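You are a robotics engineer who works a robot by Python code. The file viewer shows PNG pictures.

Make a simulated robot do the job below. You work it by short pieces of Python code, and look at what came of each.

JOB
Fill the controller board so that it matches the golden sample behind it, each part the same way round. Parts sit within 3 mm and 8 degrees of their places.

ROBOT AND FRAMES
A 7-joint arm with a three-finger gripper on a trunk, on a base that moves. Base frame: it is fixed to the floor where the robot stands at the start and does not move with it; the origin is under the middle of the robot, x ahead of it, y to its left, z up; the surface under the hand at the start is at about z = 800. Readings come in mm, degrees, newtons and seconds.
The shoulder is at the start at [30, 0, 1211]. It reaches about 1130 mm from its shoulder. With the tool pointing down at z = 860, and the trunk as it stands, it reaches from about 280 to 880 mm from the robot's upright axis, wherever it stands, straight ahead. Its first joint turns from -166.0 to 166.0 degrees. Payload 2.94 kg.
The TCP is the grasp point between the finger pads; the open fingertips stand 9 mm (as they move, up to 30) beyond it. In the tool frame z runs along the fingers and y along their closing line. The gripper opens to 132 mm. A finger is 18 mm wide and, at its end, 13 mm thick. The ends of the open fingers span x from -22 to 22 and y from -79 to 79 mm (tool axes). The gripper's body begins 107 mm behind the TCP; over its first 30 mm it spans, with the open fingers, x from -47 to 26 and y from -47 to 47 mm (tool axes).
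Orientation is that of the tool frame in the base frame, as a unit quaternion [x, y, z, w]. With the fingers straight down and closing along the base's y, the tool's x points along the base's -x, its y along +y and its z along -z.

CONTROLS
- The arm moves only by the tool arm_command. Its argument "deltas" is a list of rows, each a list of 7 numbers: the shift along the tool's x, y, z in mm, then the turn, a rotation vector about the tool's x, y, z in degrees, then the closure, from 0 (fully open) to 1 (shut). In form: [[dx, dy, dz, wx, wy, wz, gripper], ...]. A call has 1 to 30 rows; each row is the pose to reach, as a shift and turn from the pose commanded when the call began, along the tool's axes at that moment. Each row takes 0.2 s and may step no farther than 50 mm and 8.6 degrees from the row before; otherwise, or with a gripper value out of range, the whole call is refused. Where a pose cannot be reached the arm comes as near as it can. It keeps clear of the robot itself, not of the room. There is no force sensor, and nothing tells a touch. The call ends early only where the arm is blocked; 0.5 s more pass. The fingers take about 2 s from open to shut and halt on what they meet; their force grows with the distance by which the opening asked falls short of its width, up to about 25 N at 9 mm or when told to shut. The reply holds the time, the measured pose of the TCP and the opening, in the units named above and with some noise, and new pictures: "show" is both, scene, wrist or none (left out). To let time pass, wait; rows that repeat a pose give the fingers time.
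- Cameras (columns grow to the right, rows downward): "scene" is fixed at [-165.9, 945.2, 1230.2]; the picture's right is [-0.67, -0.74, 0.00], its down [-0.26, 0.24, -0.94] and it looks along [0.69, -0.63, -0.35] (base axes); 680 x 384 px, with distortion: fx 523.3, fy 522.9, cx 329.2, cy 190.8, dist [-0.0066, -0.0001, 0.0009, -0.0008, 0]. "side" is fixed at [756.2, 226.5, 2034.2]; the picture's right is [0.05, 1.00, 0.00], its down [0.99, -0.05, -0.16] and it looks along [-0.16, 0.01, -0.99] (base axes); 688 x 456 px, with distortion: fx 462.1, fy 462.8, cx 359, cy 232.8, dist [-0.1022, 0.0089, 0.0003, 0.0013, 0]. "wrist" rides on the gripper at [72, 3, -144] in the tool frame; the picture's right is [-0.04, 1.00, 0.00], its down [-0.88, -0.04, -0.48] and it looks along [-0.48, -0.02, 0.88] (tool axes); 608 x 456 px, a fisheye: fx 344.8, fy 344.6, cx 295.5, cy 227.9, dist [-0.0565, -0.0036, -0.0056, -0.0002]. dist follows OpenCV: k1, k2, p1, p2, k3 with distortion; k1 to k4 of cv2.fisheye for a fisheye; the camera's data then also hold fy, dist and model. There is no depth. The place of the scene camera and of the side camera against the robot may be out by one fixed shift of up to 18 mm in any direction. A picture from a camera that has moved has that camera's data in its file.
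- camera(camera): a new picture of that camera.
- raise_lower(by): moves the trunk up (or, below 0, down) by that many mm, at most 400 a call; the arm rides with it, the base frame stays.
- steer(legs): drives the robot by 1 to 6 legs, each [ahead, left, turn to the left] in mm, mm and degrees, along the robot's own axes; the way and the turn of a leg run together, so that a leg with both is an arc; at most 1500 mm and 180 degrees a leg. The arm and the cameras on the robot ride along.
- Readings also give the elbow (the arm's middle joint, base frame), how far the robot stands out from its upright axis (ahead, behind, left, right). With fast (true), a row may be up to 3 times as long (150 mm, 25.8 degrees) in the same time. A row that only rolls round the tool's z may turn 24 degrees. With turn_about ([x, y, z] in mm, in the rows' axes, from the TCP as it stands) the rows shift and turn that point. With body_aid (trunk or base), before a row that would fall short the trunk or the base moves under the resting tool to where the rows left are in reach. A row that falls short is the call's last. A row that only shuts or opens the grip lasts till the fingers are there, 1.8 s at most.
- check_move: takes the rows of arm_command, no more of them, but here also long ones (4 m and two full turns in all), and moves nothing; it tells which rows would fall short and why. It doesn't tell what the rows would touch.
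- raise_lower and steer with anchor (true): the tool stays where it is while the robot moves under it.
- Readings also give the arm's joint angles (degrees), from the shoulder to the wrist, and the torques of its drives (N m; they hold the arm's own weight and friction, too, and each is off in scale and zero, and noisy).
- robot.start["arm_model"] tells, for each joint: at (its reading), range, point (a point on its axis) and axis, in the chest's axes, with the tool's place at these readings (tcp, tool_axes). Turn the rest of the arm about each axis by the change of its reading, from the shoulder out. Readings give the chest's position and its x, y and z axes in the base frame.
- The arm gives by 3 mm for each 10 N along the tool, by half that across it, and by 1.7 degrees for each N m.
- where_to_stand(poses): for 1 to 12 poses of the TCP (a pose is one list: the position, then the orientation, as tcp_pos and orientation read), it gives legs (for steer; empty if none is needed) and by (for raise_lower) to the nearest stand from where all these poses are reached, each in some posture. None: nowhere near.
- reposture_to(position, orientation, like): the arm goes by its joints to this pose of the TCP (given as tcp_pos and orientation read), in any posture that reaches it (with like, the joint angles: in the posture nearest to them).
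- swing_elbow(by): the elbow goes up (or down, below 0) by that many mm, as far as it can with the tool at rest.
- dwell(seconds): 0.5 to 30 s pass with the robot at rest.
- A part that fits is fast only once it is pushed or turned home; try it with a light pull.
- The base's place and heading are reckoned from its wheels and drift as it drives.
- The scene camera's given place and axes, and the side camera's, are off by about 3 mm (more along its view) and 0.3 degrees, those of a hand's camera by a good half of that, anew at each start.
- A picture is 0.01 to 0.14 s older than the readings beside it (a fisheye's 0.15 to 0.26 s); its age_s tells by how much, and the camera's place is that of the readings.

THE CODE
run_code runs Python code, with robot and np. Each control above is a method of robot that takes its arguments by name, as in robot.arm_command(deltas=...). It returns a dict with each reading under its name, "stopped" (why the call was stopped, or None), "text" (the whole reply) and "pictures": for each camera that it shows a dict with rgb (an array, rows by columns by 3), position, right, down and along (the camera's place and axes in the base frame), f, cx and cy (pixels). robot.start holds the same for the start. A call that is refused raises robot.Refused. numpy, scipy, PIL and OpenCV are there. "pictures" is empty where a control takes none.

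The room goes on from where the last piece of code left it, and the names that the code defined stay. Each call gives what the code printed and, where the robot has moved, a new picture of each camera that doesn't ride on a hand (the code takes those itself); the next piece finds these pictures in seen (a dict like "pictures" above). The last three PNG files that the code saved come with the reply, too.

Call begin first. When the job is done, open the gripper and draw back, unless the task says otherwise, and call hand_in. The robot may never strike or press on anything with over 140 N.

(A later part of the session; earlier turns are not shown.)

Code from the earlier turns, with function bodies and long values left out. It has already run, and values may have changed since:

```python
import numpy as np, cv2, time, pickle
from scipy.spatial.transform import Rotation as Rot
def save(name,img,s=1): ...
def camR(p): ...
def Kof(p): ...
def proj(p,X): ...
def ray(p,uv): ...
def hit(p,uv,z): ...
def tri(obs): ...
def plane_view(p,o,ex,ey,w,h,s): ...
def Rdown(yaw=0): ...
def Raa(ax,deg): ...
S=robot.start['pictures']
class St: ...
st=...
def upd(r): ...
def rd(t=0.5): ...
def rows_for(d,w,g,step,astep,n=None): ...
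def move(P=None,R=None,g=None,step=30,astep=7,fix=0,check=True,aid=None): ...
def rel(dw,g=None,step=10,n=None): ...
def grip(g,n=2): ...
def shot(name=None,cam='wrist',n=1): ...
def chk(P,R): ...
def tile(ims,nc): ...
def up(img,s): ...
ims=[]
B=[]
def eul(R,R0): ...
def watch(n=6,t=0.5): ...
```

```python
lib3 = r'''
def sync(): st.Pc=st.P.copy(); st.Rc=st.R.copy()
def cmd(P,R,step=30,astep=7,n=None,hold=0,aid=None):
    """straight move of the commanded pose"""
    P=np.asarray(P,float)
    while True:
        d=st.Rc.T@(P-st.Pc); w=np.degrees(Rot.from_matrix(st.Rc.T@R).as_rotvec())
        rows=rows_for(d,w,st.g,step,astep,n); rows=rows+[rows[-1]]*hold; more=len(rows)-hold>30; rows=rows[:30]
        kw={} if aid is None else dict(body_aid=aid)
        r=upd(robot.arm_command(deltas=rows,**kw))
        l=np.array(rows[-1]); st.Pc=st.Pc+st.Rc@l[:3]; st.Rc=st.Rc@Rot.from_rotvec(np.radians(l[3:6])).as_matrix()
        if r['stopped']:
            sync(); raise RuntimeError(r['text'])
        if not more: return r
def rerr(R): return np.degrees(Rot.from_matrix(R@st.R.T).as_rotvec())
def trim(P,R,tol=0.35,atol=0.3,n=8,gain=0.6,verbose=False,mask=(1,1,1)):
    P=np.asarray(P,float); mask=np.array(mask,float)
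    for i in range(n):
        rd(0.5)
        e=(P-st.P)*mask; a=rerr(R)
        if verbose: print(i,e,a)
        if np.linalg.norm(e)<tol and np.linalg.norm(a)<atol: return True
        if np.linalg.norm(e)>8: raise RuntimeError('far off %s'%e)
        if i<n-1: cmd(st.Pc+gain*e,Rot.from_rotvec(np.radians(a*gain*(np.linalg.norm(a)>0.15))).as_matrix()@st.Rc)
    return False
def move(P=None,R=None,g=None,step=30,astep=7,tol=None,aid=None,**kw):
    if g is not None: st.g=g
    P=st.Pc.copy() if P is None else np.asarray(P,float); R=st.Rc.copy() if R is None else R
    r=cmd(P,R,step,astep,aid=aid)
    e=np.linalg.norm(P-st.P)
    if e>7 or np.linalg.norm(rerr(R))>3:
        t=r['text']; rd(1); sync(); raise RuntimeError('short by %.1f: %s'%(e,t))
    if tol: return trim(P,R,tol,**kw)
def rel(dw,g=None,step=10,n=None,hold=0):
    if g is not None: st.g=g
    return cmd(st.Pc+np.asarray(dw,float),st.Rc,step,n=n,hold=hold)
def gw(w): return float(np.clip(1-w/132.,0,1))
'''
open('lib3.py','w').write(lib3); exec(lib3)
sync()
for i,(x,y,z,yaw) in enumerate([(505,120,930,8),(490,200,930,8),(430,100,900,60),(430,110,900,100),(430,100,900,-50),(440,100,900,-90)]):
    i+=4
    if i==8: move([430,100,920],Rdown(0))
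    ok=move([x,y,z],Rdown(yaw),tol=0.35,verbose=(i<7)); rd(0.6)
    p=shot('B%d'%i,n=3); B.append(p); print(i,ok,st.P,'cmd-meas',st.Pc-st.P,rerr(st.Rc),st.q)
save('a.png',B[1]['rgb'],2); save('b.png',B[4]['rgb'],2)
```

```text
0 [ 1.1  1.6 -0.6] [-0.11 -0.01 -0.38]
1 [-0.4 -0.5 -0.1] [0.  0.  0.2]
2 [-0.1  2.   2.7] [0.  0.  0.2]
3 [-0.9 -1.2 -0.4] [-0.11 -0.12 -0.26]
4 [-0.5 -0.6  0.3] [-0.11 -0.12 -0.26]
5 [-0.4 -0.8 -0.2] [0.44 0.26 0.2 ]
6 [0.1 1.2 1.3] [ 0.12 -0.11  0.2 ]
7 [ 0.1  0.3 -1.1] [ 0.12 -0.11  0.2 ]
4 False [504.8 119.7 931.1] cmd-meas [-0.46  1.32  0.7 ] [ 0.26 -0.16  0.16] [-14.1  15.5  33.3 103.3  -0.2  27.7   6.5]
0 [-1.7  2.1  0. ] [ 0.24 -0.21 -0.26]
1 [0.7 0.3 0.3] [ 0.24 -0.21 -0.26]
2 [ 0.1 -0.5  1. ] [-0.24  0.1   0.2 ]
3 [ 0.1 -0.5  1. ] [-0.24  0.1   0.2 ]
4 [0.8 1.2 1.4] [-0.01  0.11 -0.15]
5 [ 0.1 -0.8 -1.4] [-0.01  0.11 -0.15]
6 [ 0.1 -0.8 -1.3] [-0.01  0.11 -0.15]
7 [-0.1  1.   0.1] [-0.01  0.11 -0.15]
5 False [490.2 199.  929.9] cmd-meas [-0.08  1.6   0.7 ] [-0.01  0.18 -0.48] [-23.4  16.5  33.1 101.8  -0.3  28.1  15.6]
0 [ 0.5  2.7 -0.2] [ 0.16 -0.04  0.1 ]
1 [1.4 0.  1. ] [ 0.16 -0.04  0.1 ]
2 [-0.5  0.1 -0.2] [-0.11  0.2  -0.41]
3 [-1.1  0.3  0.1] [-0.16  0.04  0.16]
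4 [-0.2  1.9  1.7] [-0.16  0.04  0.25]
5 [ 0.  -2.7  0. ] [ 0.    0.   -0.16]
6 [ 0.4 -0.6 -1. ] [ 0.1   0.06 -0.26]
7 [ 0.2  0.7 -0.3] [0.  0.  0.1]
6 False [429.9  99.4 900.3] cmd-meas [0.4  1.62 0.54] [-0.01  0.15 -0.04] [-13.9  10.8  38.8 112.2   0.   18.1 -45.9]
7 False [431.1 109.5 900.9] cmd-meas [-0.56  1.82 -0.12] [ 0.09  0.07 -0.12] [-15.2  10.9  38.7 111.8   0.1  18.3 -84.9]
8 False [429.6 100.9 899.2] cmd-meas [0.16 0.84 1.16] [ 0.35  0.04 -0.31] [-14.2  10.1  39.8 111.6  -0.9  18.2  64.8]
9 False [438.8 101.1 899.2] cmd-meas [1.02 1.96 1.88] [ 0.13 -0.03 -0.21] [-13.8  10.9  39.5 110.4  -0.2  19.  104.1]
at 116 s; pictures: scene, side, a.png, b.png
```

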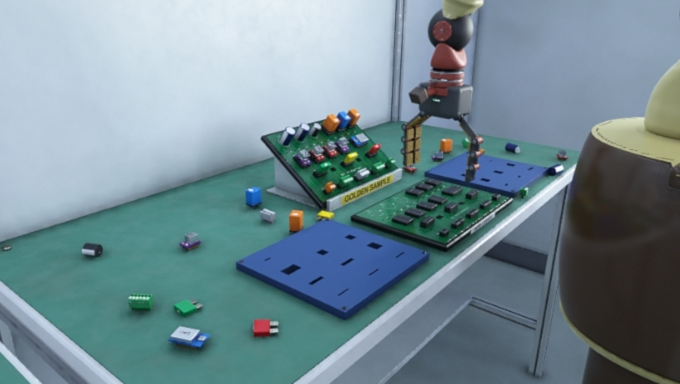

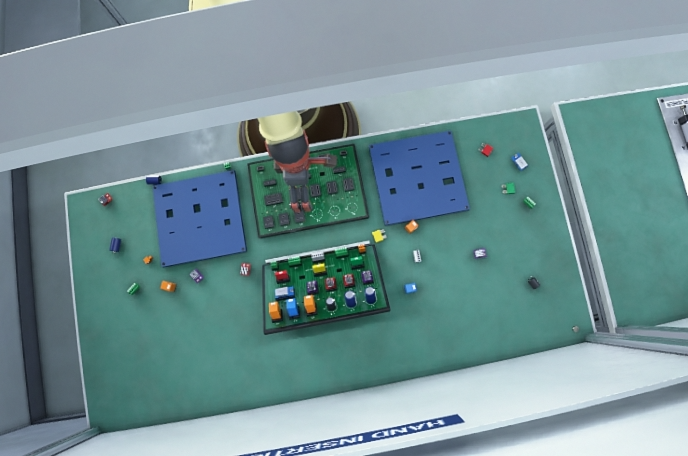

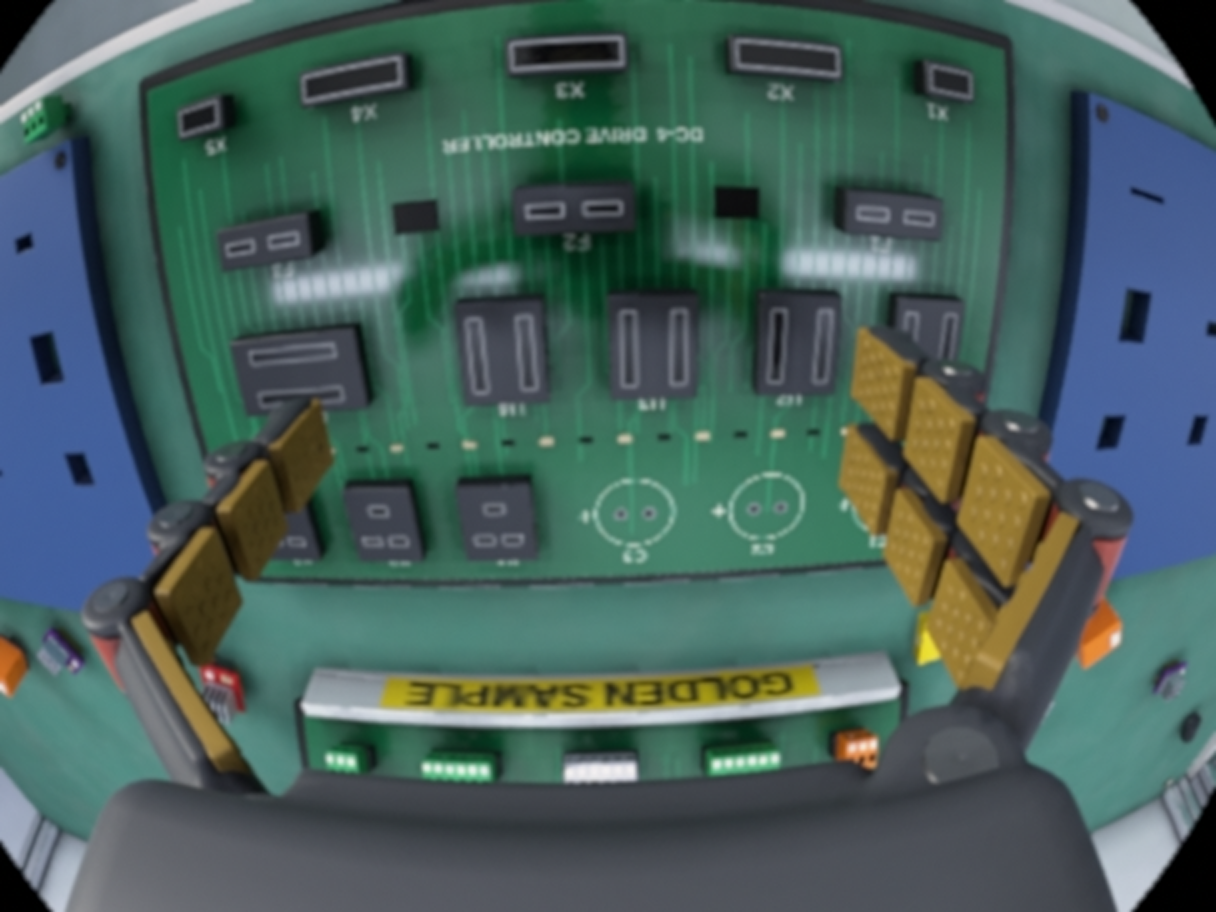

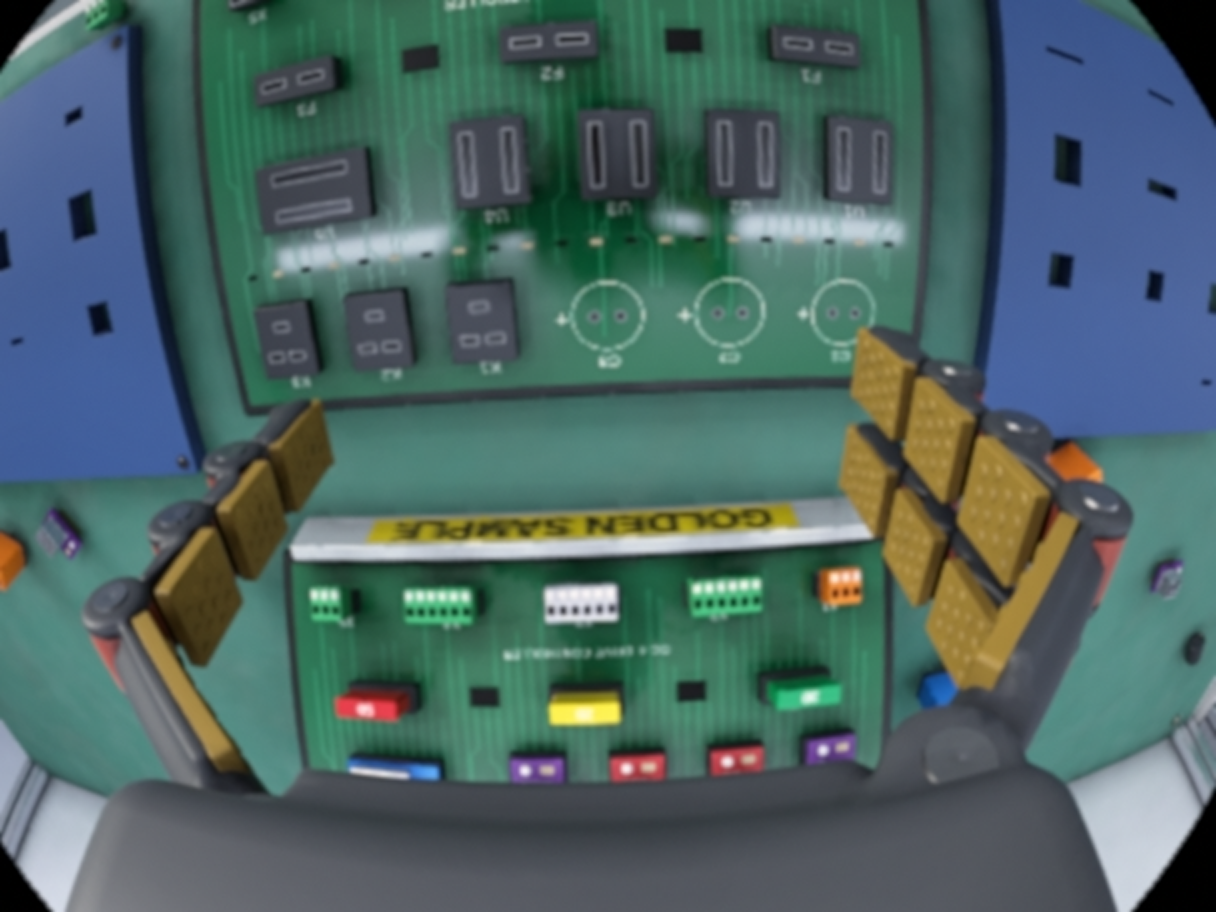

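```python
move([450,100,920],Rdown(8)); rd(1)
def T(rows):
    r=upd(robot.arm_command(deltas=rows)); return r
print('zero rows')
for i in range(10):
    r=T([[0,0,0,0,0,0,0]]); a=st.P-st.Pc; rd(0.5); print(r['t'],a,st.P-st.Pc,rerr(st.Rc),st.q)
print('5 zero rows')
for i in range(6):
    r=T([[0,0,0,0,0,0,0]]*5); a=st.P-st.Pc; rd(0.5); print(r['t'],a,st.P-st.Pc,rerr(st.Rc),st.q)
print('down steps')
for i in range(10):
    r=rel([0,0,-2]); a=st.P-st.Pc; rd(0.5); print(r['t'],a,st.P-st.Pc,rerr(st.Rc),st.q,st.tau[:4])
```

```text
zero rows
120.3 [ 0.3 -2.2 -1.6] [ 0.3 -2.2 -1.6] [ 0.34  0.14 -0.15] [-13.3   9.7  37.8 110.1  -0.7  22.1   5.8]
121.1 [ 0.3 -2.2 -1.6] [ 0.3 -2.2 -1.6] [ 0.34  0.14 -0.15] [-13.3   9.7  37.8 110.1  -0.7  22.1   5.8]
121.9 [ 0.3 -2.2 -1.6] [ 0.3 -2.2 -1.6] [ 0.34  0.14 -0.15] [-13.3   9.7  37.8 110.1  -0.7  22.1   5.8]
122.7 [ 0.3 -2.2 -1.6] [ 0.3 -2.2 -1.6] [ 0.34  0.14 -0.15] [-13.3   9.7  37.8 110.1  -0.7  22.1   5.8]
123.5 [ 0.3 -2.2 -1.6] [ 0.3 -2.2 -1.6] [ 0.34  0.14 -0.15] [-13.3   9.7  37.8 110.1  -0.7  22.1   5.8]
124.3 [ 0.3 -2.2 -1.6] [ 0.3 -2.2 -1.6] [ 0.34  0.14 -0.15] [-13.3   9.7  37.8 110.1  -0.7  22.1   5.8]
125.1 [ 0.3 -2.2 -1.6] [ 0.3 -2.2 -1.6] [ 0.34  0.14 -0.15] [-13.3   9.7  37.8 110.1  -0.7  22.1   5.8]
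125.9 [ 0.3 -2.2 -1.6] [ 0.3 -2.2 -1.6] [ 0.34  0.14 -0.15] [-13.3   9.7  37.8 110.1  -0.7  22.1   5.8]
126.7 [ 0.3 -2.2 -1.6] [ 0.3 -2.2 -1.6] [ 0.34  0.14 -0.15] [-13.3   9.7  37.8 110.1  -0.7  22.1   5.8]
127.5 [ 0.3 -2.2 -1.6] [ 0.3 -2.2 -1.6] [ 0.34  0.14 -0.15] [-13.3   9.7  37.8 110.1  -0.7  22.1   5.8]
5 zero rows
129.1 [ 0.3 -2.2 -1.6] [ 0.3 -2.2 -1.6] [ 0.34  0.14 -0.15] [-13.3   9.7  37.8 110.1  -0.7  22.1   5.8]
130.7 [ 0.3 -2.2 -1.6] [ 0.3 -2.2 -1.6] [ 0.34  0.14 -0.15] [-13.3   9.7  37.8 110.1  -0.7  22.1   5.8]
132.3 [ 0.3 -2.2 -1.6] [ 0.3 -2.2 -1.6] [ 0.34  0.14 -0.15] [-13.3   9.7  37.8 110.1  -0.7  22.1   5.8]
133.9 [ 0.3 -2.2 -1.6] [ 0.3 -2.2 -1.6] [ 0.34  0.14 -0.15] [-13.3   9.7  37.8 110.1  -0.7  22.1   5.8]
135.5 [ 0.3 -2.2 -1.6] [ 0.3 -2.2 -1.6] [ 0.34  0.14 -0.15] [-13.3   9.7  37.8 110.1  -0.7  22.1   5.8]
137.1 [ 0.3 -2.2 -1.6] [ 0.3 -2.2 -1.6] [ 0.34  0.14 -0.15] [-13.3   9.7  37.8 110.1  -0.7  22.1   5.8]
down steps
138.1 [ 0.3 -1.3 -0.3] [ 0.1 -1.4  0. ] [ 0.34  0.14 -0.15] [-13.3  10.   37.9 110.   -0.7  21.8   5.8] [  1.37 -21.72 -15.8   -8.49]
139.1 [ 0.3 -1.  -2.1] [ 0.1 -1.2 -1.8] [ 0.34  0.14 -0.15] [-13.3  10.2  38.1 110.   -0.7  21.4   5.9] [  0.82 -22.45 -17.36  -8.61]
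140.2 [-0.5 -1.7  0. ] [-0.6 -1.7  0.2] [ 0.34  0.14 -0.26] [-13.4  10.4  38.2 109.8  -0.8  21.3   5.9] [  1.3  -22.74 -17.66  -9.  ]
141.1 [ 0.3 -0.4  0.5] [ 0.3 -0.4  0.7] [ 0.34  0.14 -0.15] [-13.4  10.6  38.3 109.7  -0.8  21.1   5.9] [  0.65 -22.55 -16.76  -8.69]
142.3 [ 0.4 -1.3 -0.7] [ 0.5 -1.2 -0.8] [ 0.34  0.14 -0.15] [-13.3  10.8  38.4 109.6  -0.8  20.9   5.9] [  1.62 -22.97 -16.84  -8.28]
143.2 [ 0.  -0.3  0.7] [ 0.  -0.3  0.9] [ 0.34  0.14 -0.15] [-13.3  11.   38.5 109.5  -0.8  20.7   5.9] [  1.62 -22.43 -16.75  -7.94]
144.5 [-0.5 -2.2  0. ] [-0.4 -2.2  0.1] [ 0.34  0.14 -0.15] [-13.3  11.2  38.7 109.4  -0.8  20.4   5.9] [  1.27 -22.59 -16.72  -8.45]
145.5 [ 0.4 -1.4  0. ] [ 0.3 -1.4  0.1] [ 0.34  0.14 -0.15] [-13.3  11.4  38.8 109.3  -0.8  20.3   5.9] [  1.54 -22.33 -16.28  -8.69]
146.5 [-0.6 -0.7 -1. ] [-0.7 -0.8 -0.8] [ 0.34  0.14 -0.15] [-13.4  11.7  38.9 109.1  -0.8  20.    6. ] [  0.78 -22.99 -16.72  -7.83]
147.6 [-0.2 -1.4 -1.9] [-0.4 -1.4 -1.7] [ 0.34  0.14 -0.15] [-13.4  11.9  39.1 109.   -0.8  19.7   6. ] [  1.13 -22.99 -16.94  -8.2 ]
at 148 s; pictures: scene, side
```

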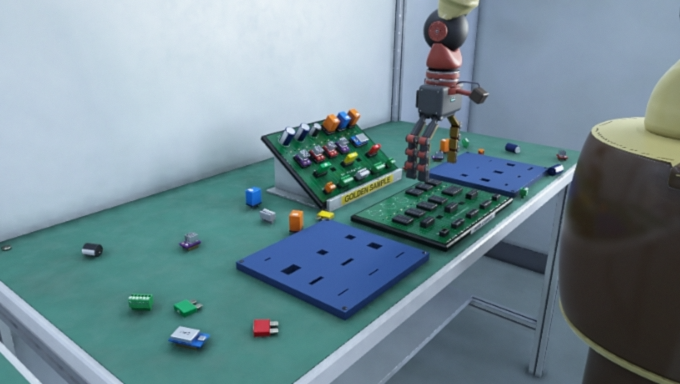

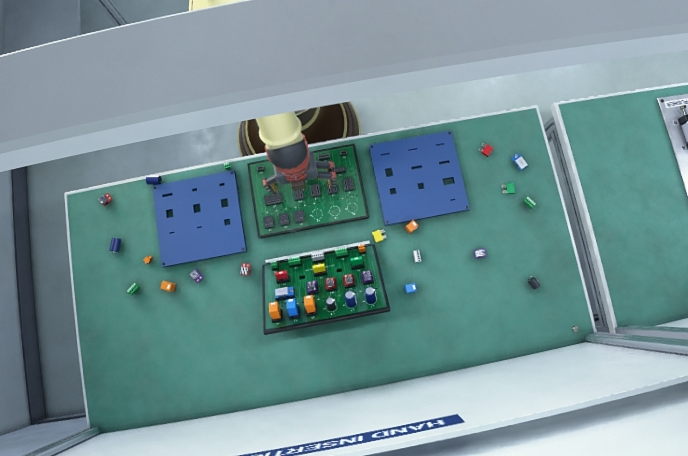

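```python
move([450,100,890],Rdown(8)); rd(1)
L=[]
for i in range(10):
    r=rel([0,0,-1]); rd(0.5); p=shot(n=1); p['Pc']=st.Pc.copy(); p['q']=st.q.copy(); L.append(p)
g=lambda p: cv2.cvtColor(p['rgb'],cv2.COLOR_RGB2GRAY)
g0=g(L[0]); m=np.zeros_like(g0); m[10:290,170:420]=255; m[10:150,70:520]=255
pts=cv2.goodFeaturesToTrack(g0,150,0.05,6,mask=m)
X=hit(L[0],pts[:,0],812)
from scipy.optimize import least_squares
for p in L:
    q,s,e=cv2.calcOpticalFlowPyrLK(g0,g(p),pts,None,winSize=(15,15))
    def f(x):
        pp=dict(L[0]); R=Rot.from_rotvec(np.radians(x[3:])).as_matrix()
        pp['position']=L[0]['P']+R@(L[0]['position']-L[0]['P'])+x[:3]
        for k in('right','down','along'): pp[k]=R@L[0][k]
        return (proj(pp,X)-q[:,0]).ravel()
    o=least_squares(f,np.zeros(6),loss='soft_l1',f_scale=0.2)
    print('vis',o.x,'read',p['P']-L[0]['P'],'cam',p['position']-L[0]['position'],p['q'],round(np.std(o.fun),2))
```

```text
vis [0. 0. 0. 0. 0. 0.] read [0. 0. 0.] cam [0. 0. 0.] [-13.3  13.1  39.7 108.4  -0.9  18.6   6. ] 0.0
vis [-0.06 -0.37 -1.35 -0.04  0.04  0.01] read [-0.9 -0.5 -0.3] cam [-1.1 -0.7 -1. ] [-13.3  13.2  39.8 108.3  -0.9  18.4   6. ] 0.32
vis [ 0.08 -0.65 -2.53  0.02 -0.03 -0.  ] read [ 0.9 -0.4 -3.2] cam [-0.9 -1.6 -2.9] [-13.2  13.3  39.8 108.3  -0.9  18.3   5.9] 0.16
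vis [ 0.41 -0.54 -4.16 -0.04  0.02 -0.  ] read [ 1.1 -0.6 -4.3] cam [-0.4 -1.3 -4.2] [-13.3  13.5  39.9 108.1  -0.9  18.2   5.9] 0.26
vis [ 0.48 -0.55 -4.13 -0.04  0.05 -0.  ] read [ 1.2 -0.6 -4.4] cam [-0.3 -1.3 -4.2] [-13.3  13.5  39.9 108.1  -0.9  18.2   5.9] 0.3
vis [ 0.49 -0.49 -5.89  0.03 -0.14  0.  ] read [-0.6 -0.9 -5.6] cam [ 0.  -0.5 -6.4] [-13.3  13.7  40.  108.   -0.9  18.    6. ] 0.31
vis [-0.29 -0.29 -7.27  0.08 -0.09  0.01] read [-1.4 -1.2 -7. ] cam [-0.6 -0.7 -7.5] [-13.3  13.7  40.1 108.   -0.9  17.8   6. ] 0.58
vis [ 0.08  0.01 -7.86  0.04 -0.04  0.01] read [ 0.3 -1.  -7.5] cam [-0.4  0.  -8.6] [-13.4  13.8  40.1 107.9  -0.9  17.8   6.1] 0.54
vis [-0.39 -0.57 -9.52  0.02 -0.1   0.01] read [ 0.1 -0.2 -9.2] cam [-1.2 -0.8 -9.8] [-13.3  14.   40.2 107.9  -0.9  17.6   6. ] 0.63
vis [ -0.12  -0.4  -10.18   0.03  -0.13   0.01] read [ 0.4 -0.1 -9.8] cam [ -0.3  -1.4 -10.2] [-13.3  14.1  40.2 107.8  -0.9  17.6   6. ] 1.8
at 160 s; pictures: scene, side
```

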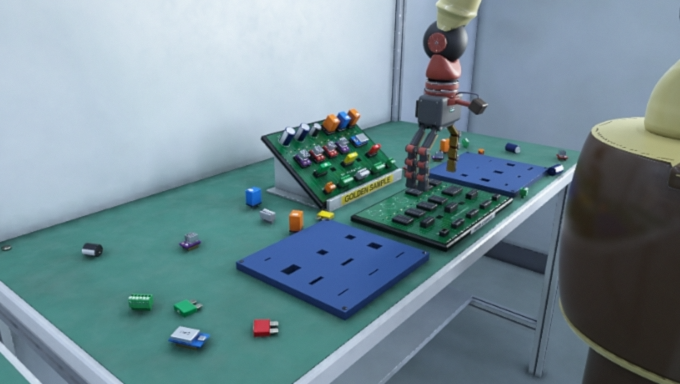

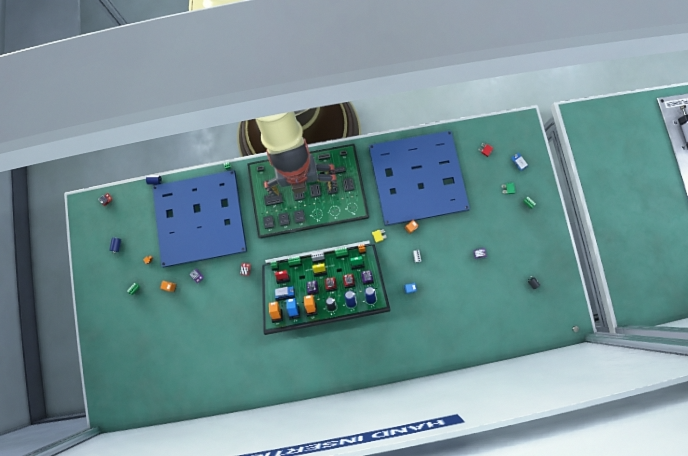

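```python
lib4 = r'''
def fuse(k=0.2):
    """pull the tracked commanded pose toward the (noisy) reading; free air only"""
    st.Pc=st.Pc+k*(st.P-st.Pc)
    st.Rc=Rot.from_rotvec(k*Rot.from_matrix(st.R@st.Rc.T).as_rotvec()).as_matrix()@st.Rc
def move(P=None,R=None,g=None,step=30,astep=7,aid=None,k=0.15,wait=0.5):
    if g is not None: st.g=g
    P=st.Pc.copy() if P is None else np.asarray(P,float); R=st.Rc.copy() if R is None else R
    r=cmd(P,R,step,astep,aid=aid)
    if wait: rd(wait)
    e=np.linalg.norm(P-st.P)
    if e>7 or np.linalg.norm(rerr(R))>3:
        t=r['text']; rd(1); sync(); raise RuntimeError('short by %.1f: %s'%(e,t))
    if k and wait: fuse(k)
def shot(name=None,cam='wrist',n=1):
    ps=[robot.camera(camera=cam)['pictures'][cam] for i in range(n)]
    p=dict(ps[-1])
    if n>1: p['rgb']=np.mean([q['rgb'] for q in ps],0).round().astype(np.uint8)
    p['P']=st.P.copy(); p['R']=st.R.copy(); p['w']=st.w; p['Pc']=st.Pc.copy(); p['Rc']=st.Rc.copy(); p['q']=st.q.copy()
    if name: st.shots[name]=p
    return p
'''
open('lib4.py','w').write(lib4); exec(lib4)
st.Pc=st.Pc+np.mean([p['P']-p['Pc'] for p in L],0); fuse(0.0)
# golden sample corners from the side picture + wrist picture
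w0=robot.start
for n,uv in dict(a=(264,264),b=(374,244),c=(389,310),d=(265,333)).items(): print(n,hit(S['side'],uv,820),hit(S['side'],uv,930))
print(tri([(S['side'],(389,310)),(S['scene'],(262,138))]))
print(tri([(S['side'],(370,291)),(S['scene'],(290,131))]))
move([480,130,1000],Rdown(8))
G=[]
for i,(x,y,z) in enumerate([(600,200,960),(620,70,960),(680,215,1020),(690,150,1020),(700,80,1020)]):
    if i==2: move([620,140,1020])
    move([x,y,z],Rdown(8)); p=shot('G%d'%i,n=3); G.append(p); print(st.P-st.Pc,rerr(st.Rc))
save('a.png',G[0]['rgb'][::-1,::-1].copy(),2); save('b.png',G[3]['rgb'][::-1,::-1].copy(),2)
```

```text
a [[627.11 -19.08 820.  ]] [[638.8    3.17 930.  ]]
b [[587.88 274.59 820.  ]] [[603.13 270.23 930.  ]]
c [[762.54 304.24 820.  ]] [[761.97 297.19 930.  ]]
d [[806.8  -20.32 820.  ]] [[802.21   2.04 930.  ]]
(array([762.57, 297.84, 933.47]), [0.45, 0.48])
(array([716.56, 255.02, 950.64]), [0.47, 0.5])
[ 1.27  0.43 -1.62] [ 0.29  0.02 -0.02]
[-1.45  0.94  0.94] [ 0.    0.   -0.22]
[ 0.85 -0.42 -2.38] [ 0.   -0.   -0.22]
[0.85 0.68 0.09] [ 0.1   0.01 -0.22]
[-0.43 -2.04 -0.42] [-0.    0.   -0.12]
at 172 s; pictures: scene, side, a.png, b.png
```

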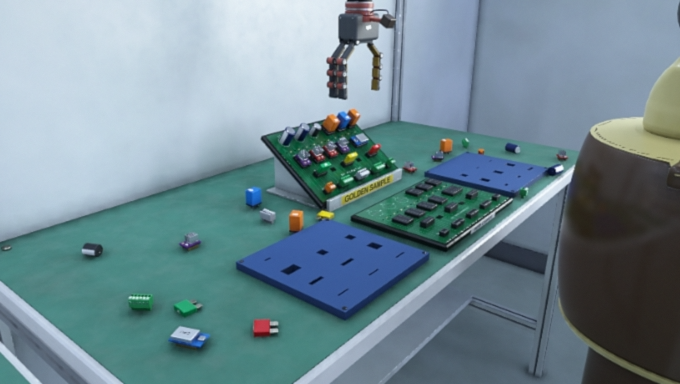

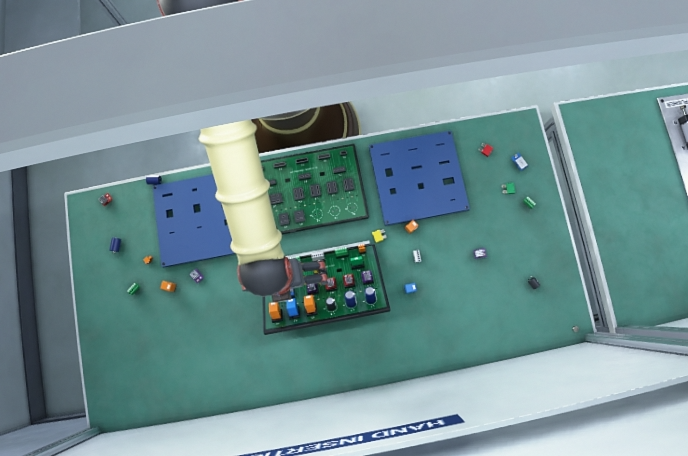

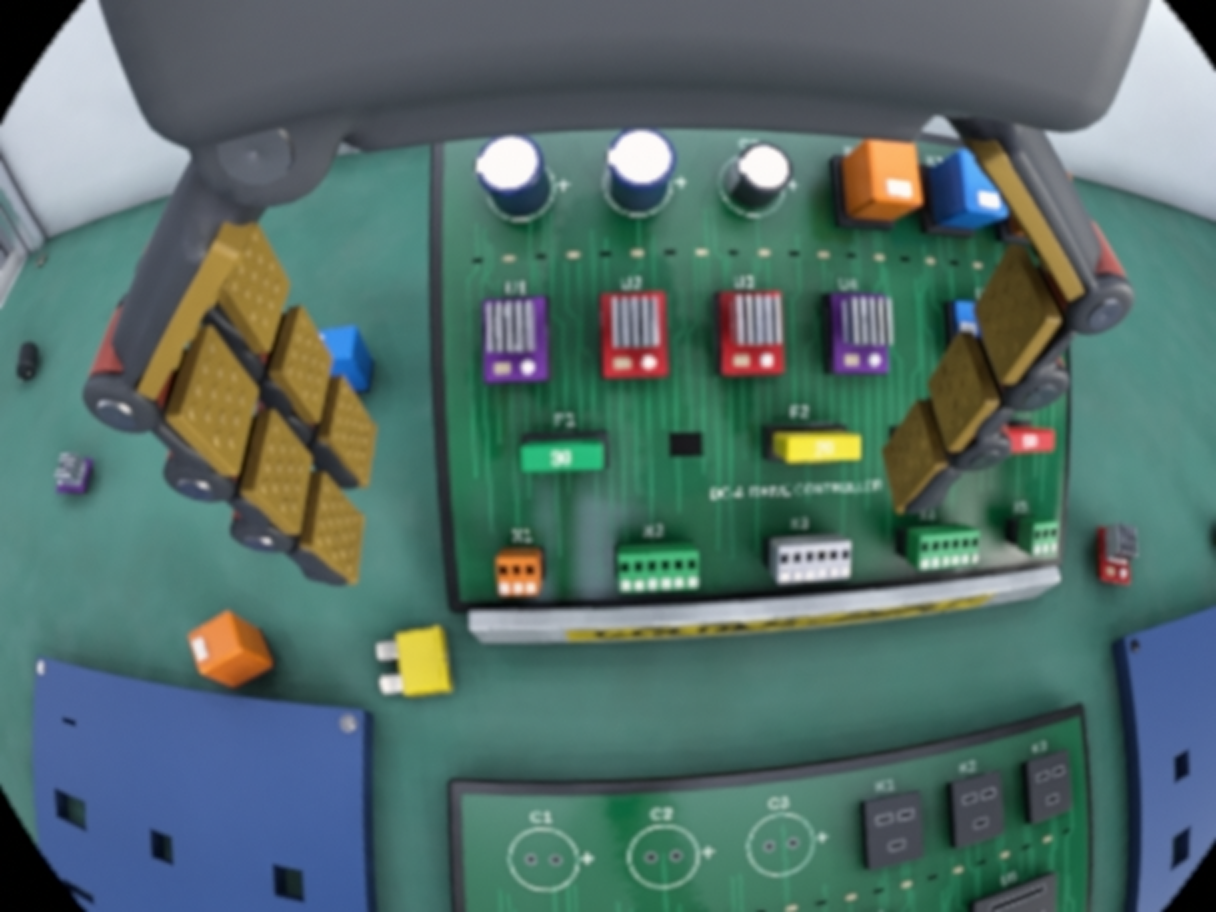

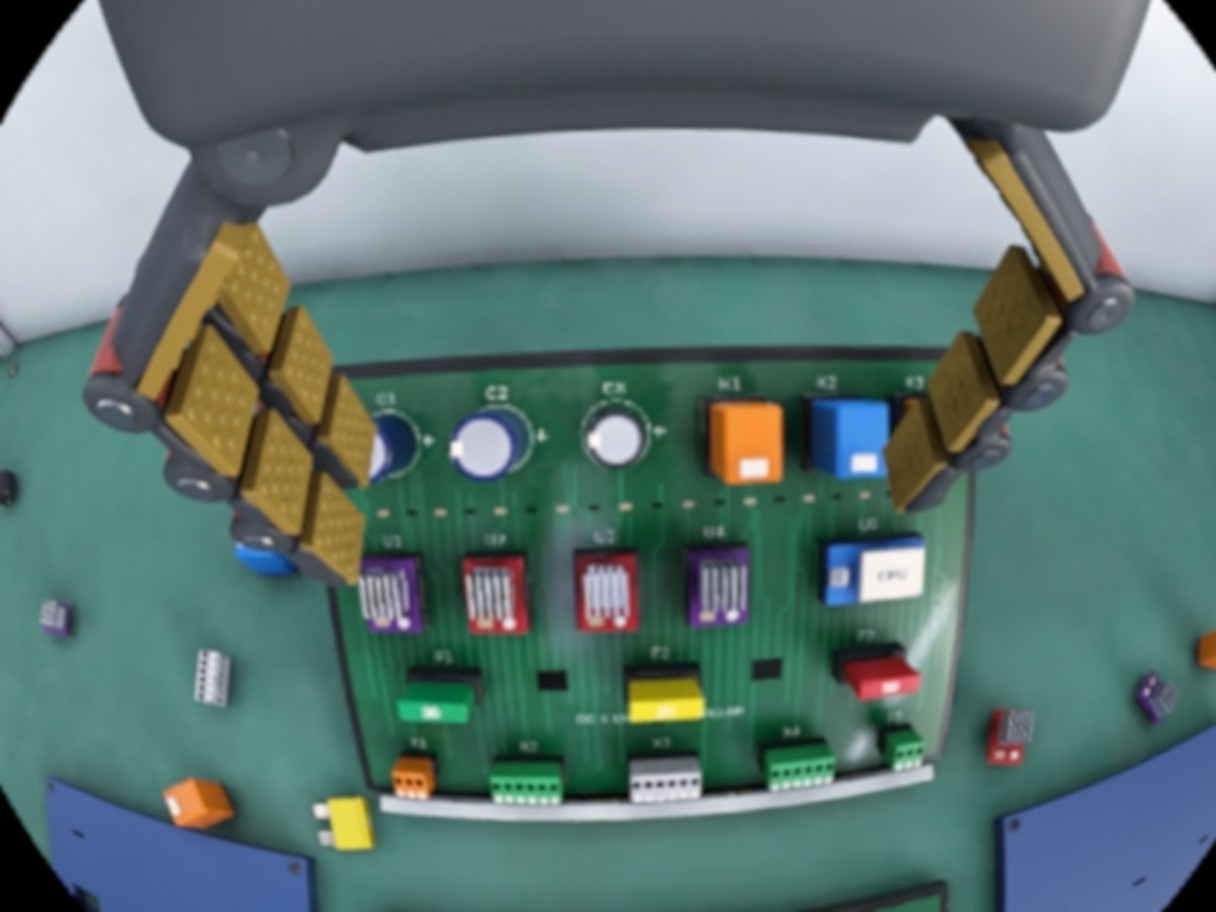

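```python
ex=Raa([0,0,1],8)@np.array([1,0,0.]); ey=Raa([0,0,1],8)@np.array([0,1,0.]); ez=np.array([0,0,1.])
move([600,80,1020])
for i,(x,y,z) in enumerate([(575,45,905),(563,130,900),(550,225,900)]):
    move([x,y,z],Rdown(8)); p=shot('G%d'%(i+5),n=4); G.append(p); print(st.P-st.Pc,rerr(st.Rc))
move([500,225,960])
gu=ex*np.cos(np.radians(35))+ez*np.sin(np.radians(35)); gn=np.cross(gu,ey)
print(gn)
o=np.array([680,140,870.])
ims=[plane_view(G[k],o-gu*65+gn*15+ey*dy,-ey,-gu,130,110,4.5) for k,dy in((7,90),(6,0),(5,-90))]
ims2=[plane_view(G[k],o+gu*45+gn*15+ey*dy,-ey,-gu,130,120,4.5) for k,dy in((2,80),(3,0),(4,-90))]
save('a.png',tile(ims2+ims,3))
for n,uv in dict(FL=(65,193),FR=(539,106),BR=(597,333),BL=(90,428)).items(): print(n,hit(S['side'],uv,800))
```

```text
[-0.85 -0.17  1.95] [ 0.19  0.01 -0.22]
[-0.76  0.68  0.85] [ 0.19  0.01 -0.22]
[0.43 0.77 1.62] [ 0.19  0.01 -0.22]
[-0.57 -0.08  0.82]
FL [[ 395.1  -604.81  800.  ]]
FR [[205.69 776.55 800.  ]]
BR [[856.79 863.36 800.  ]]
BL [[1045.13 -509.14  800.  ]]
at 184 s; pictures: scene, side, a.png
```

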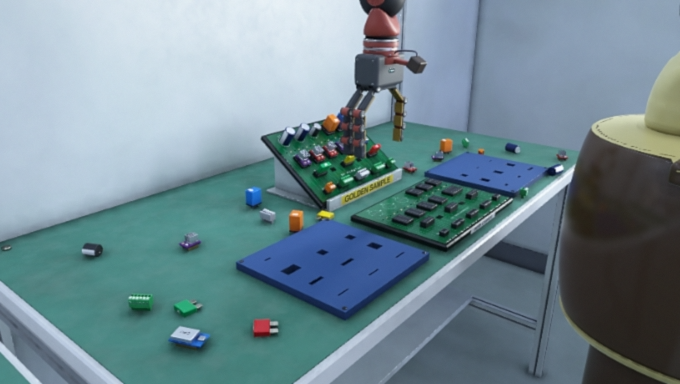

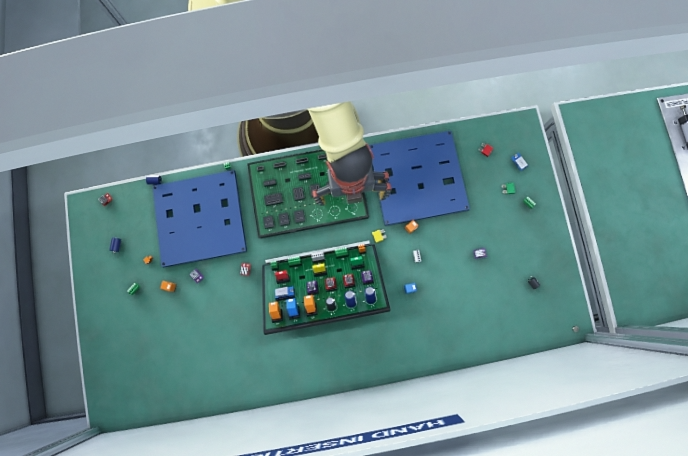

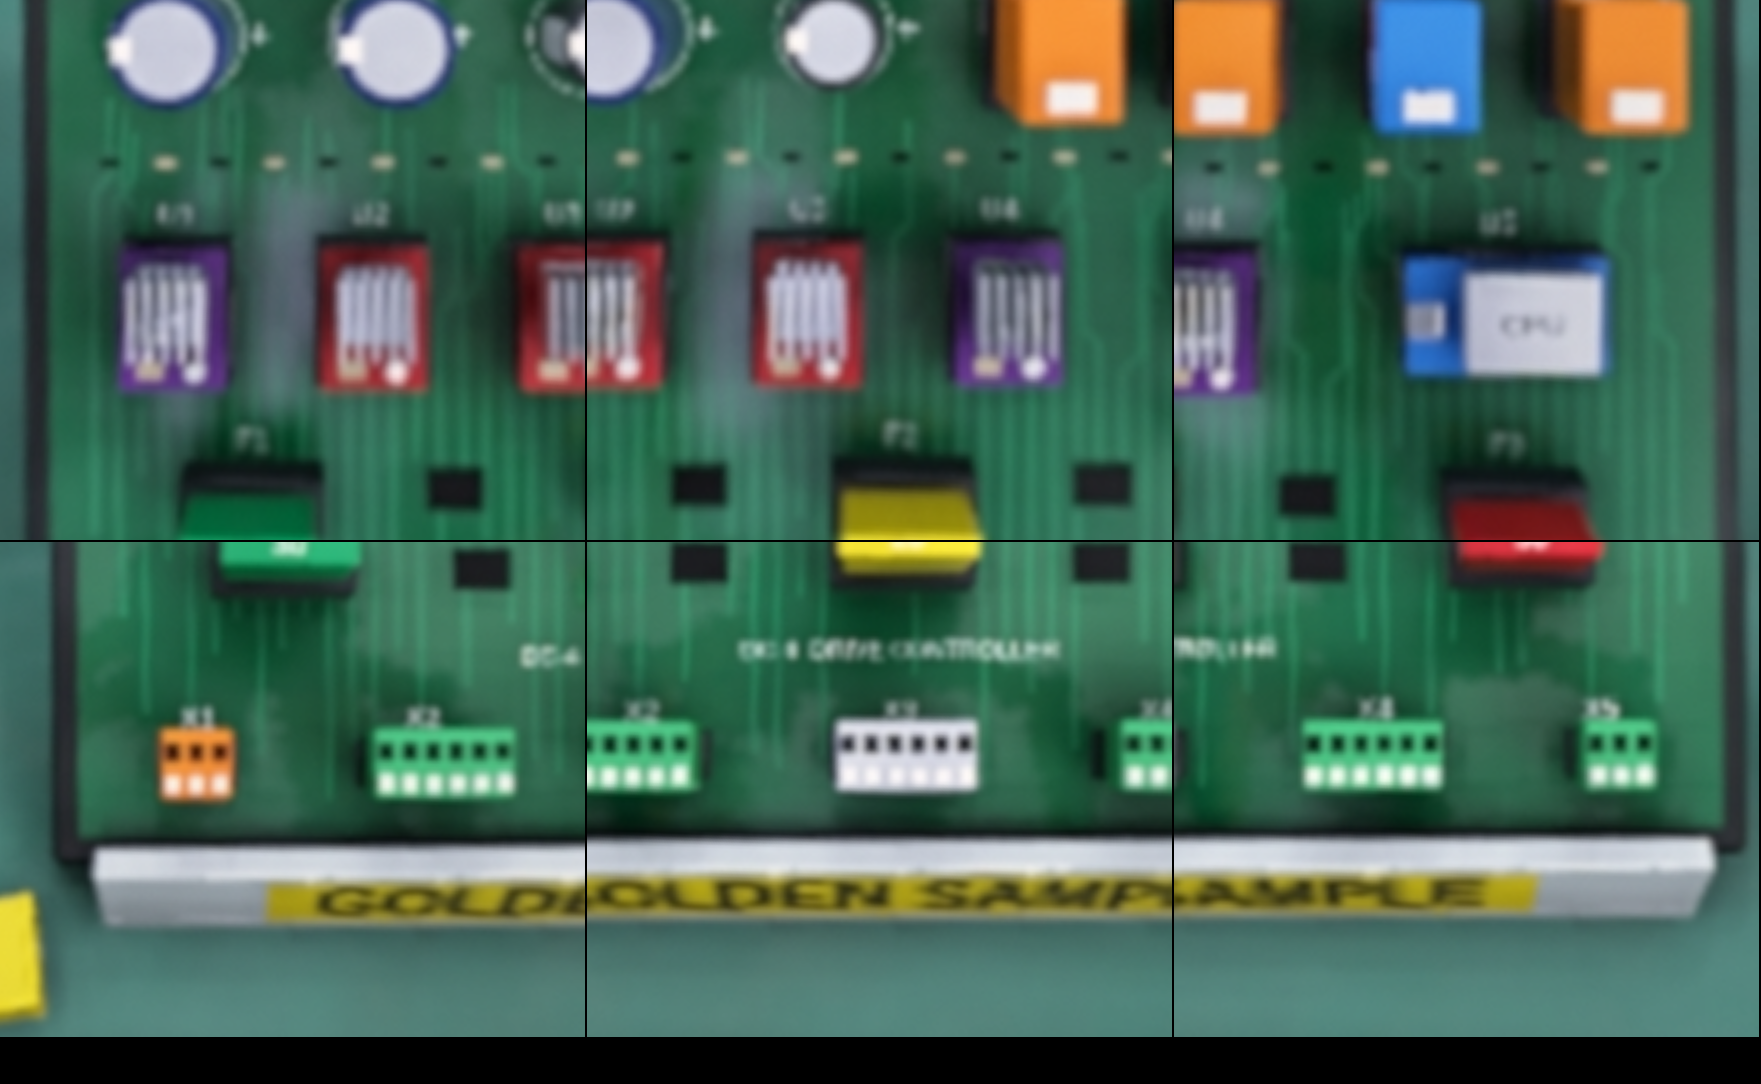

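```python
O=np.array([428,101,812.])
Bs=B+[L[0]]
def gray(im): return cv2.cvtColor(im,cv2.COLOR_RGB2GRAY)
# mask of the gripper (open)
mopen=np.full((456,608),255,np.uint8)
for poly in ([(35,300),(95,220),(160,192),(175,230),(135,300),(110,340),(140,395),(0,456),(0,400),(50,390)],[(420,158),(470,168),(575,240),(560,320),(520,380),(608,456),(430,400),(460,340),(412,250)],[(0,456),(50,385),(150,378),(450,372),(530,378),(608,456)]):
    cv2.fillPoly(mopen,[np.array(poly,np.int32)],0)
yy,xx=np.mgrid[:456,:608]; mopen[np.hypot(xx-295.5,yy-228)>290]=0
mopen=cv2.erode(mopen,np.ones((7,7),np.uint8),borderValue=0)
ims=[plane_view(p,O,-ey,-ex,320,230,1.8) for p in Bs[:9]]
save('a.png',tile(ims,3))
```

```text
at 184 s; pictures: a.png
```

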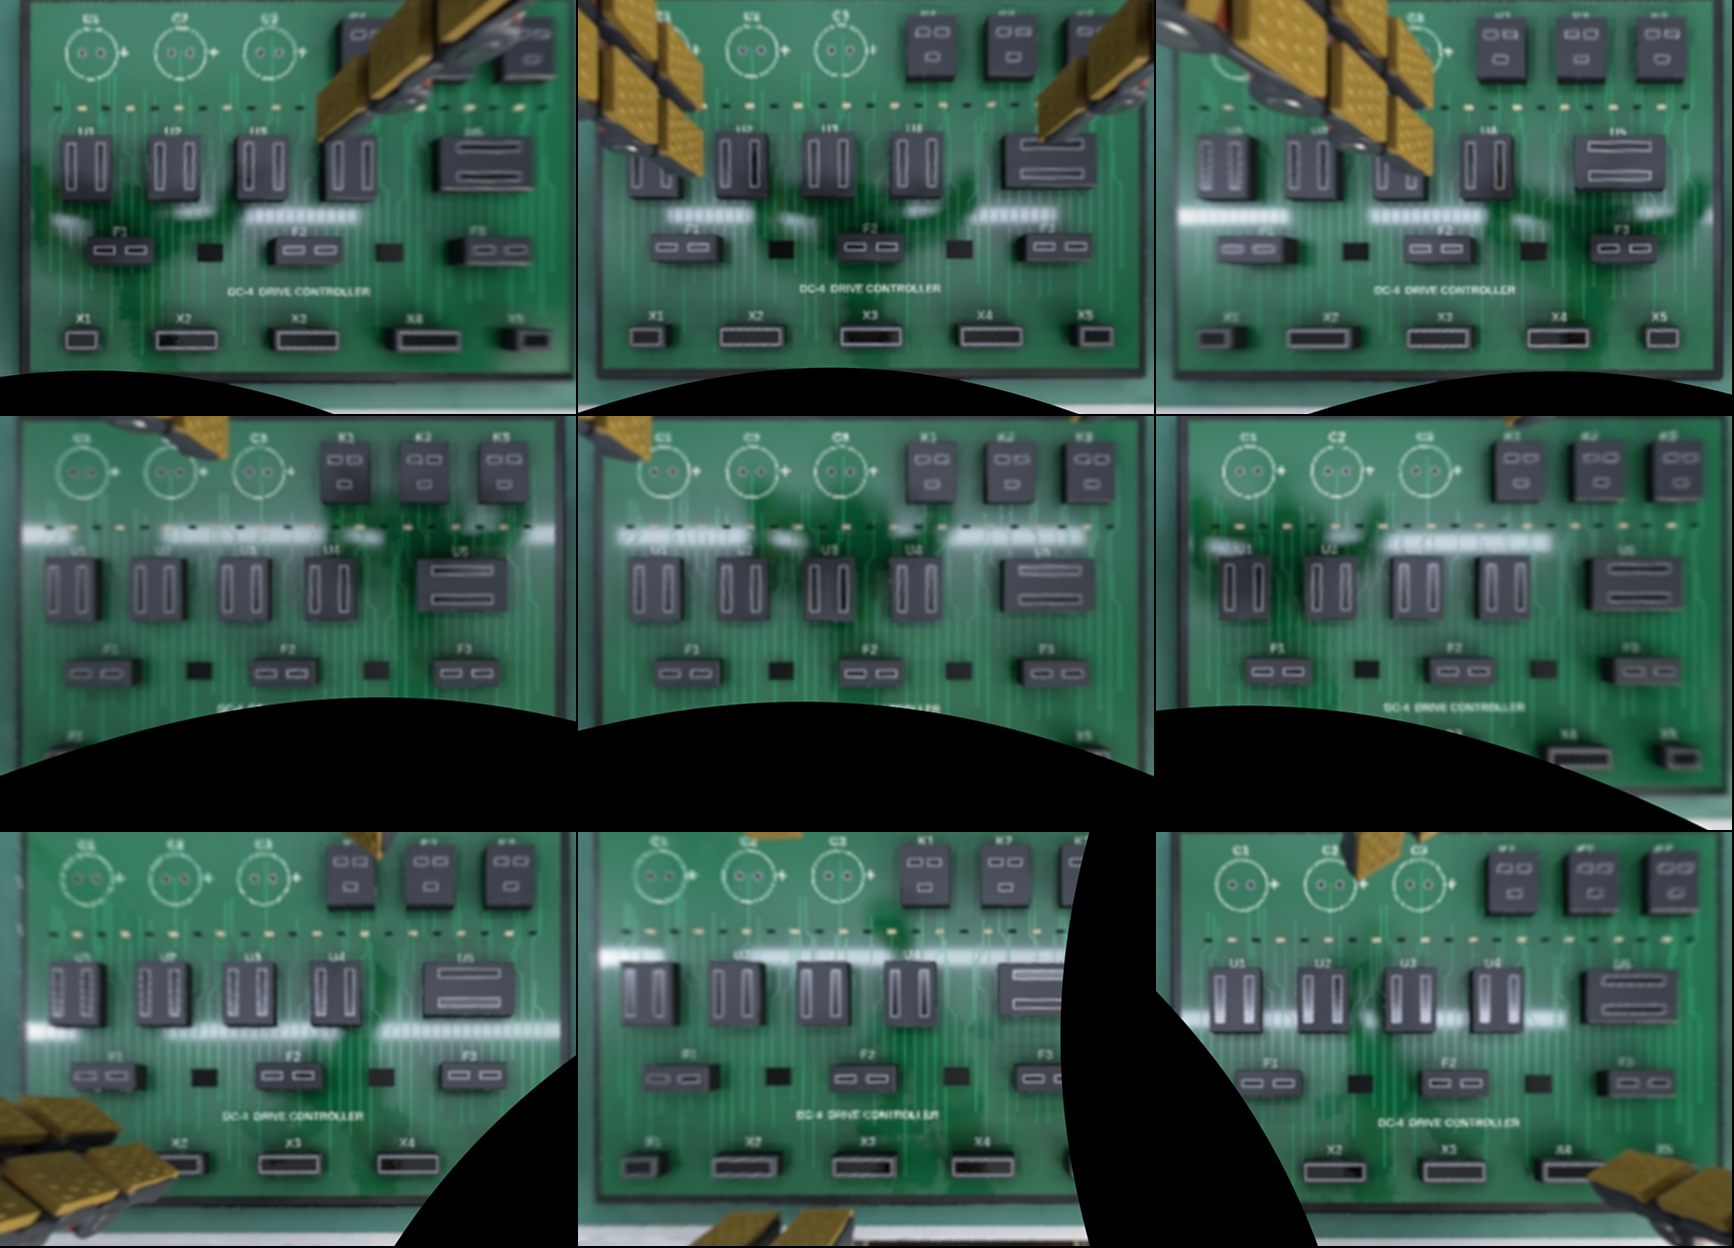

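```python
def b2w(px,py,z): return O+(-ey)*((px-288)/1.8)+(-ex)*((py-207)/1.8)+ez*(z-O[2])
LM={}
def add(n,px,py,z,w,h): LM[n]=dict(X=b2w(px-578,py,z),w=w,h=h)
for n,x in (('C1',663),('C2',752),('C3',841)): add(n,x,52,812,36,34)
for n,x in (('K1',931),('K2',1010),('K3',1088)): add(n,x,54,819,22,24)
for n,x in (('U1',656),('U2',742),('U3',828),('U4',915)): add(n,x,168,819,24,31)
add('U5',1046,164,819,42,25)
for n,x in (('F1',688),('F2',870),('F3',1053)): add(n,x,248,821,32,11)
for n,x,w in (('X1',655,21),('X2',754,37),('X3',870,37),('X4',987,37),('X5',1088,21)): add(n,x,336,819,w,13)
add('ch1',781,250,813,22,18); add('ch2',958,250,813,22,18)
add('t1',835,288,812,40,12); add('t2',908,288,812,40,12)
for i,x in enumerate((664,712,761,809,858,906,955,1003,1052)): add('d%d'%i,x+24,105,812.3,26,9)
for n,x in (('lX2',756),('lX3',870),('lX4',985)): add(n,x,315,812,14,10)
SC=4
def patch(p,X,w,h,mask=None):
    im=plane_view(p,X,-ey,-ex,w,h,SC); g=im.astype(np.float32).mean(2)
    g=cv2.GaussianBlur(g,(0,0),1.0)
    return g
def vis(p,X,w,h,mask):
    c=np.array([X+a*ey*w/2+b*ex*h/2 for a in(-1,0,1) for b in(-1,0,1)]); uv=proj(p,c)
    if (uv<2).any() or (uv[:,0]>605).any() or (uv[:,1]>453).any(): return False
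    return bool(mask[uv[:,1].astype(int),uv[:,0].astype(int)].all())
def hp(g): return g-cv2.GaussianBlur(g,(0,0),6)
def match(p,X,T,w,h,rng):
    g=patch(p,X,w+2*rng+4,h+2*rng+4); g=hp(g)[2*SC:-2*SC,2*SC:-2*SC]
    r=cv2.matchTemplate(g,T,cv2.TM_CCOEFF_NORMED); _,mx,_,(i,j)=cv2.minMaxLoc(r)
    if not(0<i<r.shape[1]-1 and 0<j<r.shape[0]-1): return None,0
    dx=0.5*(r[j,i-1]-r[j,i+1])/(r[j,i-1]-2*mx+r[j,i+1]); dy=0.5*(r[j-1,i]-r[j+1,i])/(r[j-1,i]-2*mx+r[j+1,i])
    return X-ey*((i+dx)/SC-rng)-ex*((j+dy)/SC-rng),mx
def templ(p,X,w,h): return hp(patch(p,X,w+4,h+4))[2*SC:-2*SC,2*SC:-2*SC].copy()
Rc0=np.array([[-0.04,1,0],[-0.88,-0.04,-0.48],[-0.48,-0.02,0.88]]).T
Rc0=Rot.from_matrix([p['R'].T@camR(p) for p in Bs+G+L]).mean().as_matrix(); tc0=np.mean([p['R'].T@(p['position']-p['P']) for p in Bs+G+L],0)
print(Rc0.round(4),tc0)
def setpose(p,P,R,Rc,tc):
    q=dict(p); C=R@Rc; q['position']=P+R@tc; q['right'],q['down'],q['along']=C.T; q['P']=P; q['R']=R; return q
rv=lambda x: Rot.from_rotvec(np.radians(x)).as_matrix()
names=list(LM); cur=[dict(p) for p in Bs]; nb=len(Bs)
x=np.zeros(6+6*nb+3*len(names)); X0=np.array([LM[n]['X'] for n in names])
def unpack(x):
    Rc=rv(x[3:6])@Rc0; tc=tc0+x[:3]
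    ps=[setpose(p,p['P']+x[6+6*i:9+6*i],rv(x[9+6*i:12+6*i])@p['R'],Rc,tc) for i,p in enumerate(Bs)]
    return Rc,tc,ps,X0+x[6+6*nb:].reshape(-1,3)
for it in range(3):
    obs=[]
    Xs=unpack(x)[3]
    for k,n in enumerate(names):
        l=LM[n]; X=Xs[k]; vs=[i for i,p in enumerate(cur) if vis(p,X,l['w'],l['h'],mopen)]
        b=min(vs,key=lambda i:np.linalg.norm(cur[i]['position']-X))
        T=templ(cur[b],X,l['w'],l['h']) if it==0 else np.mean([templ(cur[i],X,l['w'],l['h']) for i in sorted(vs,key=lambda i:np.linalg.norm(cur[i]['position']-X))[:4]],0)
        l['T']=T
        for i in vs:
            Y,s=match(cur[i],X,T,l['w'],l['h'],5 if it==0 else 2)
            if s>0.65: obs.append((i,k,proj(cur[i],Y)[0]))
    oi=np.array([o[0] for o in obs]); ok_=np.array([o[1] for o in obs]); ouv=np.array([o[2] for o in obs])
    def f(x):
        Rc,tc,ps,Xs=unpack(x); res=np.zeros_like(ouv)
        for i in range(nb): m=oi==i; res[m]=proj(ps[i],Xs[ok_[m]])-ouv[m]
        e=res.ravel()/0.2; e=np.sign(e)*np.sqrt(2*(np.sqrt(1+e*e)-1))
        pr=x[6:6+6*nb].reshape(-1,6)/np.array([.7,.7,.7,.2,.2,.2])
        return np.r_[e,x[:3]/2.0,x[3:6]/0.25,pr.ravel(),x[6+6*nb:]/20]
    o=least_squares(f,x,method='lm'); x=o.x; Rc,tc,cur,Xs=unpack(x)
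    res=np.array([proj(cur[i],Xs[k])[0]-uv for i,k,uv in obs]); print(it,len(obs),'med res',np.median(np.linalg.norm(res,axis=1)),'handeye',x[:6])
cov=np.linalg.inv(o.jac.T@o.jac); print('sd',np.sqrt(np.diag(cov))[:6])
print(x[6:6+6*nb].reshape(-1,6))
for k,n in enumerate(names): LM[n]['X']=Xs[k]; d=Xs[k]-O; print(n,np.array([-d@ey,d@ex,Xs[k][2]]),(ok_==k).sum())
```

```text
[[-0.04 -0.88 -0.48]
 [ 1.   -0.04 -0.02]
 [-0.   -0.48  0.88]] [  72.6     2.73 -143.33]
0 216 med res 0.08565476242564204 handeye [-1.94  1.21  1.47 -0.27 -0.08  0.17]
1 272 med res 0.093239127071755 handeye [-2.05  1.46  1.45 -0.22 -0.05  0.21]
2 273 med res 0.09077772745380752 handeye [-2.05  1.5   1.45 -0.21 -0.05  0.21]
sd [0.43 0.42 1.73 0.09 0.09 0.17]
[[-0.89  0.39  0.16  0.08  0.15  0.06]
 [ 0.94 -0.62  0.3  -0.03  0.   -0.03]
 [-1.06  0.63 -0.6  -0.07  0.03 -0.07]
 [ 1.24  0.76 -0.31 -0.09 -0.03 -0.08]
 [ 0.32 -0.25 -0.26  0.01 -0.    0.01]
 [ 0.1   0.3   0.35 -0.05 -0.08 -0.05]
 [-0.21  0.04 -0.44 -0.05  0.01 -0.05]
 [ 0.14 -0.05 -0.25  0.03  0.03  0.01]
 [-0.   -0.48  0.42 -0.02 -0.24  0.08]
 [ 0.04  0.04  0.69  0.05 -0.04 -0.03]
 [-0.63 -0.81 -0.22  0.02  0.01 -0.01]]
C1 [-115.14   87.    814.93] 6
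C2 [-60.55  87.12 814.97] 7
C3 [-12.15  86.89 814.96] 6
K1 [ 35.89  79.54 823.38] 8
K2 [ 78.56  79.35 823.31] 8
K3 [121.42  83.29 823.22] 7
U1 [-118.76   23.18  823.46] 7
U2 [-72.32  22.8  823.36] 8
U3 [-21.88  21.28 823.45] 10
U4 [ 25.1   20.91 823.44] 9
U5 [ 98.42  23.82 823.33] 8
F1 [-101.53  -20.34  827.24] 6
F2 [  0.67 -22.4  827.36] 11
F3 [101.7  -21.93 827.25] 9
X1 [-119.35  -67.33  825.42] 5
X2 [-66.28 -67.44 825.26] 5
X3 [  0.38 -69.59 825.15] 8
X4 [ 66.32 -68.85 825.33] 5
X5 [120.3  -69.06 825.47] 4
ch1 [-47.75 -22.84 815.6 ] 11
ch2 [ 50.23 -22.31 815.42] 11
t1 [-18.58 -43.64 815.09] 8
t2 [ 21.22 -43.82 815.08] 9
d0 [-101.54   57.96  815.2 ] 7
d1 [-69.05  57.6  815.54] 8
d2 [-42.82  58.46 815.39] 9
d3 [-19.17  56.   815.45] 9
d4 [  7.39  55.91 815.64] 8
d5 [ 33.36  55.55 815.59] 9
d6 [ 61.68  52.14 815.65] 9
d7 [ 88.29  56.53 815.65] 7
d8 [115.08  56.33 815.4 ] 8
lX2 [-64.81 -56.39 815.13] 7
lX3 [  0.55 -58.43 815.02] 8
lX4 [ 64.95 -57.75 815.07] 8
at 184 s; pictures: none, as the robot has not moved
```

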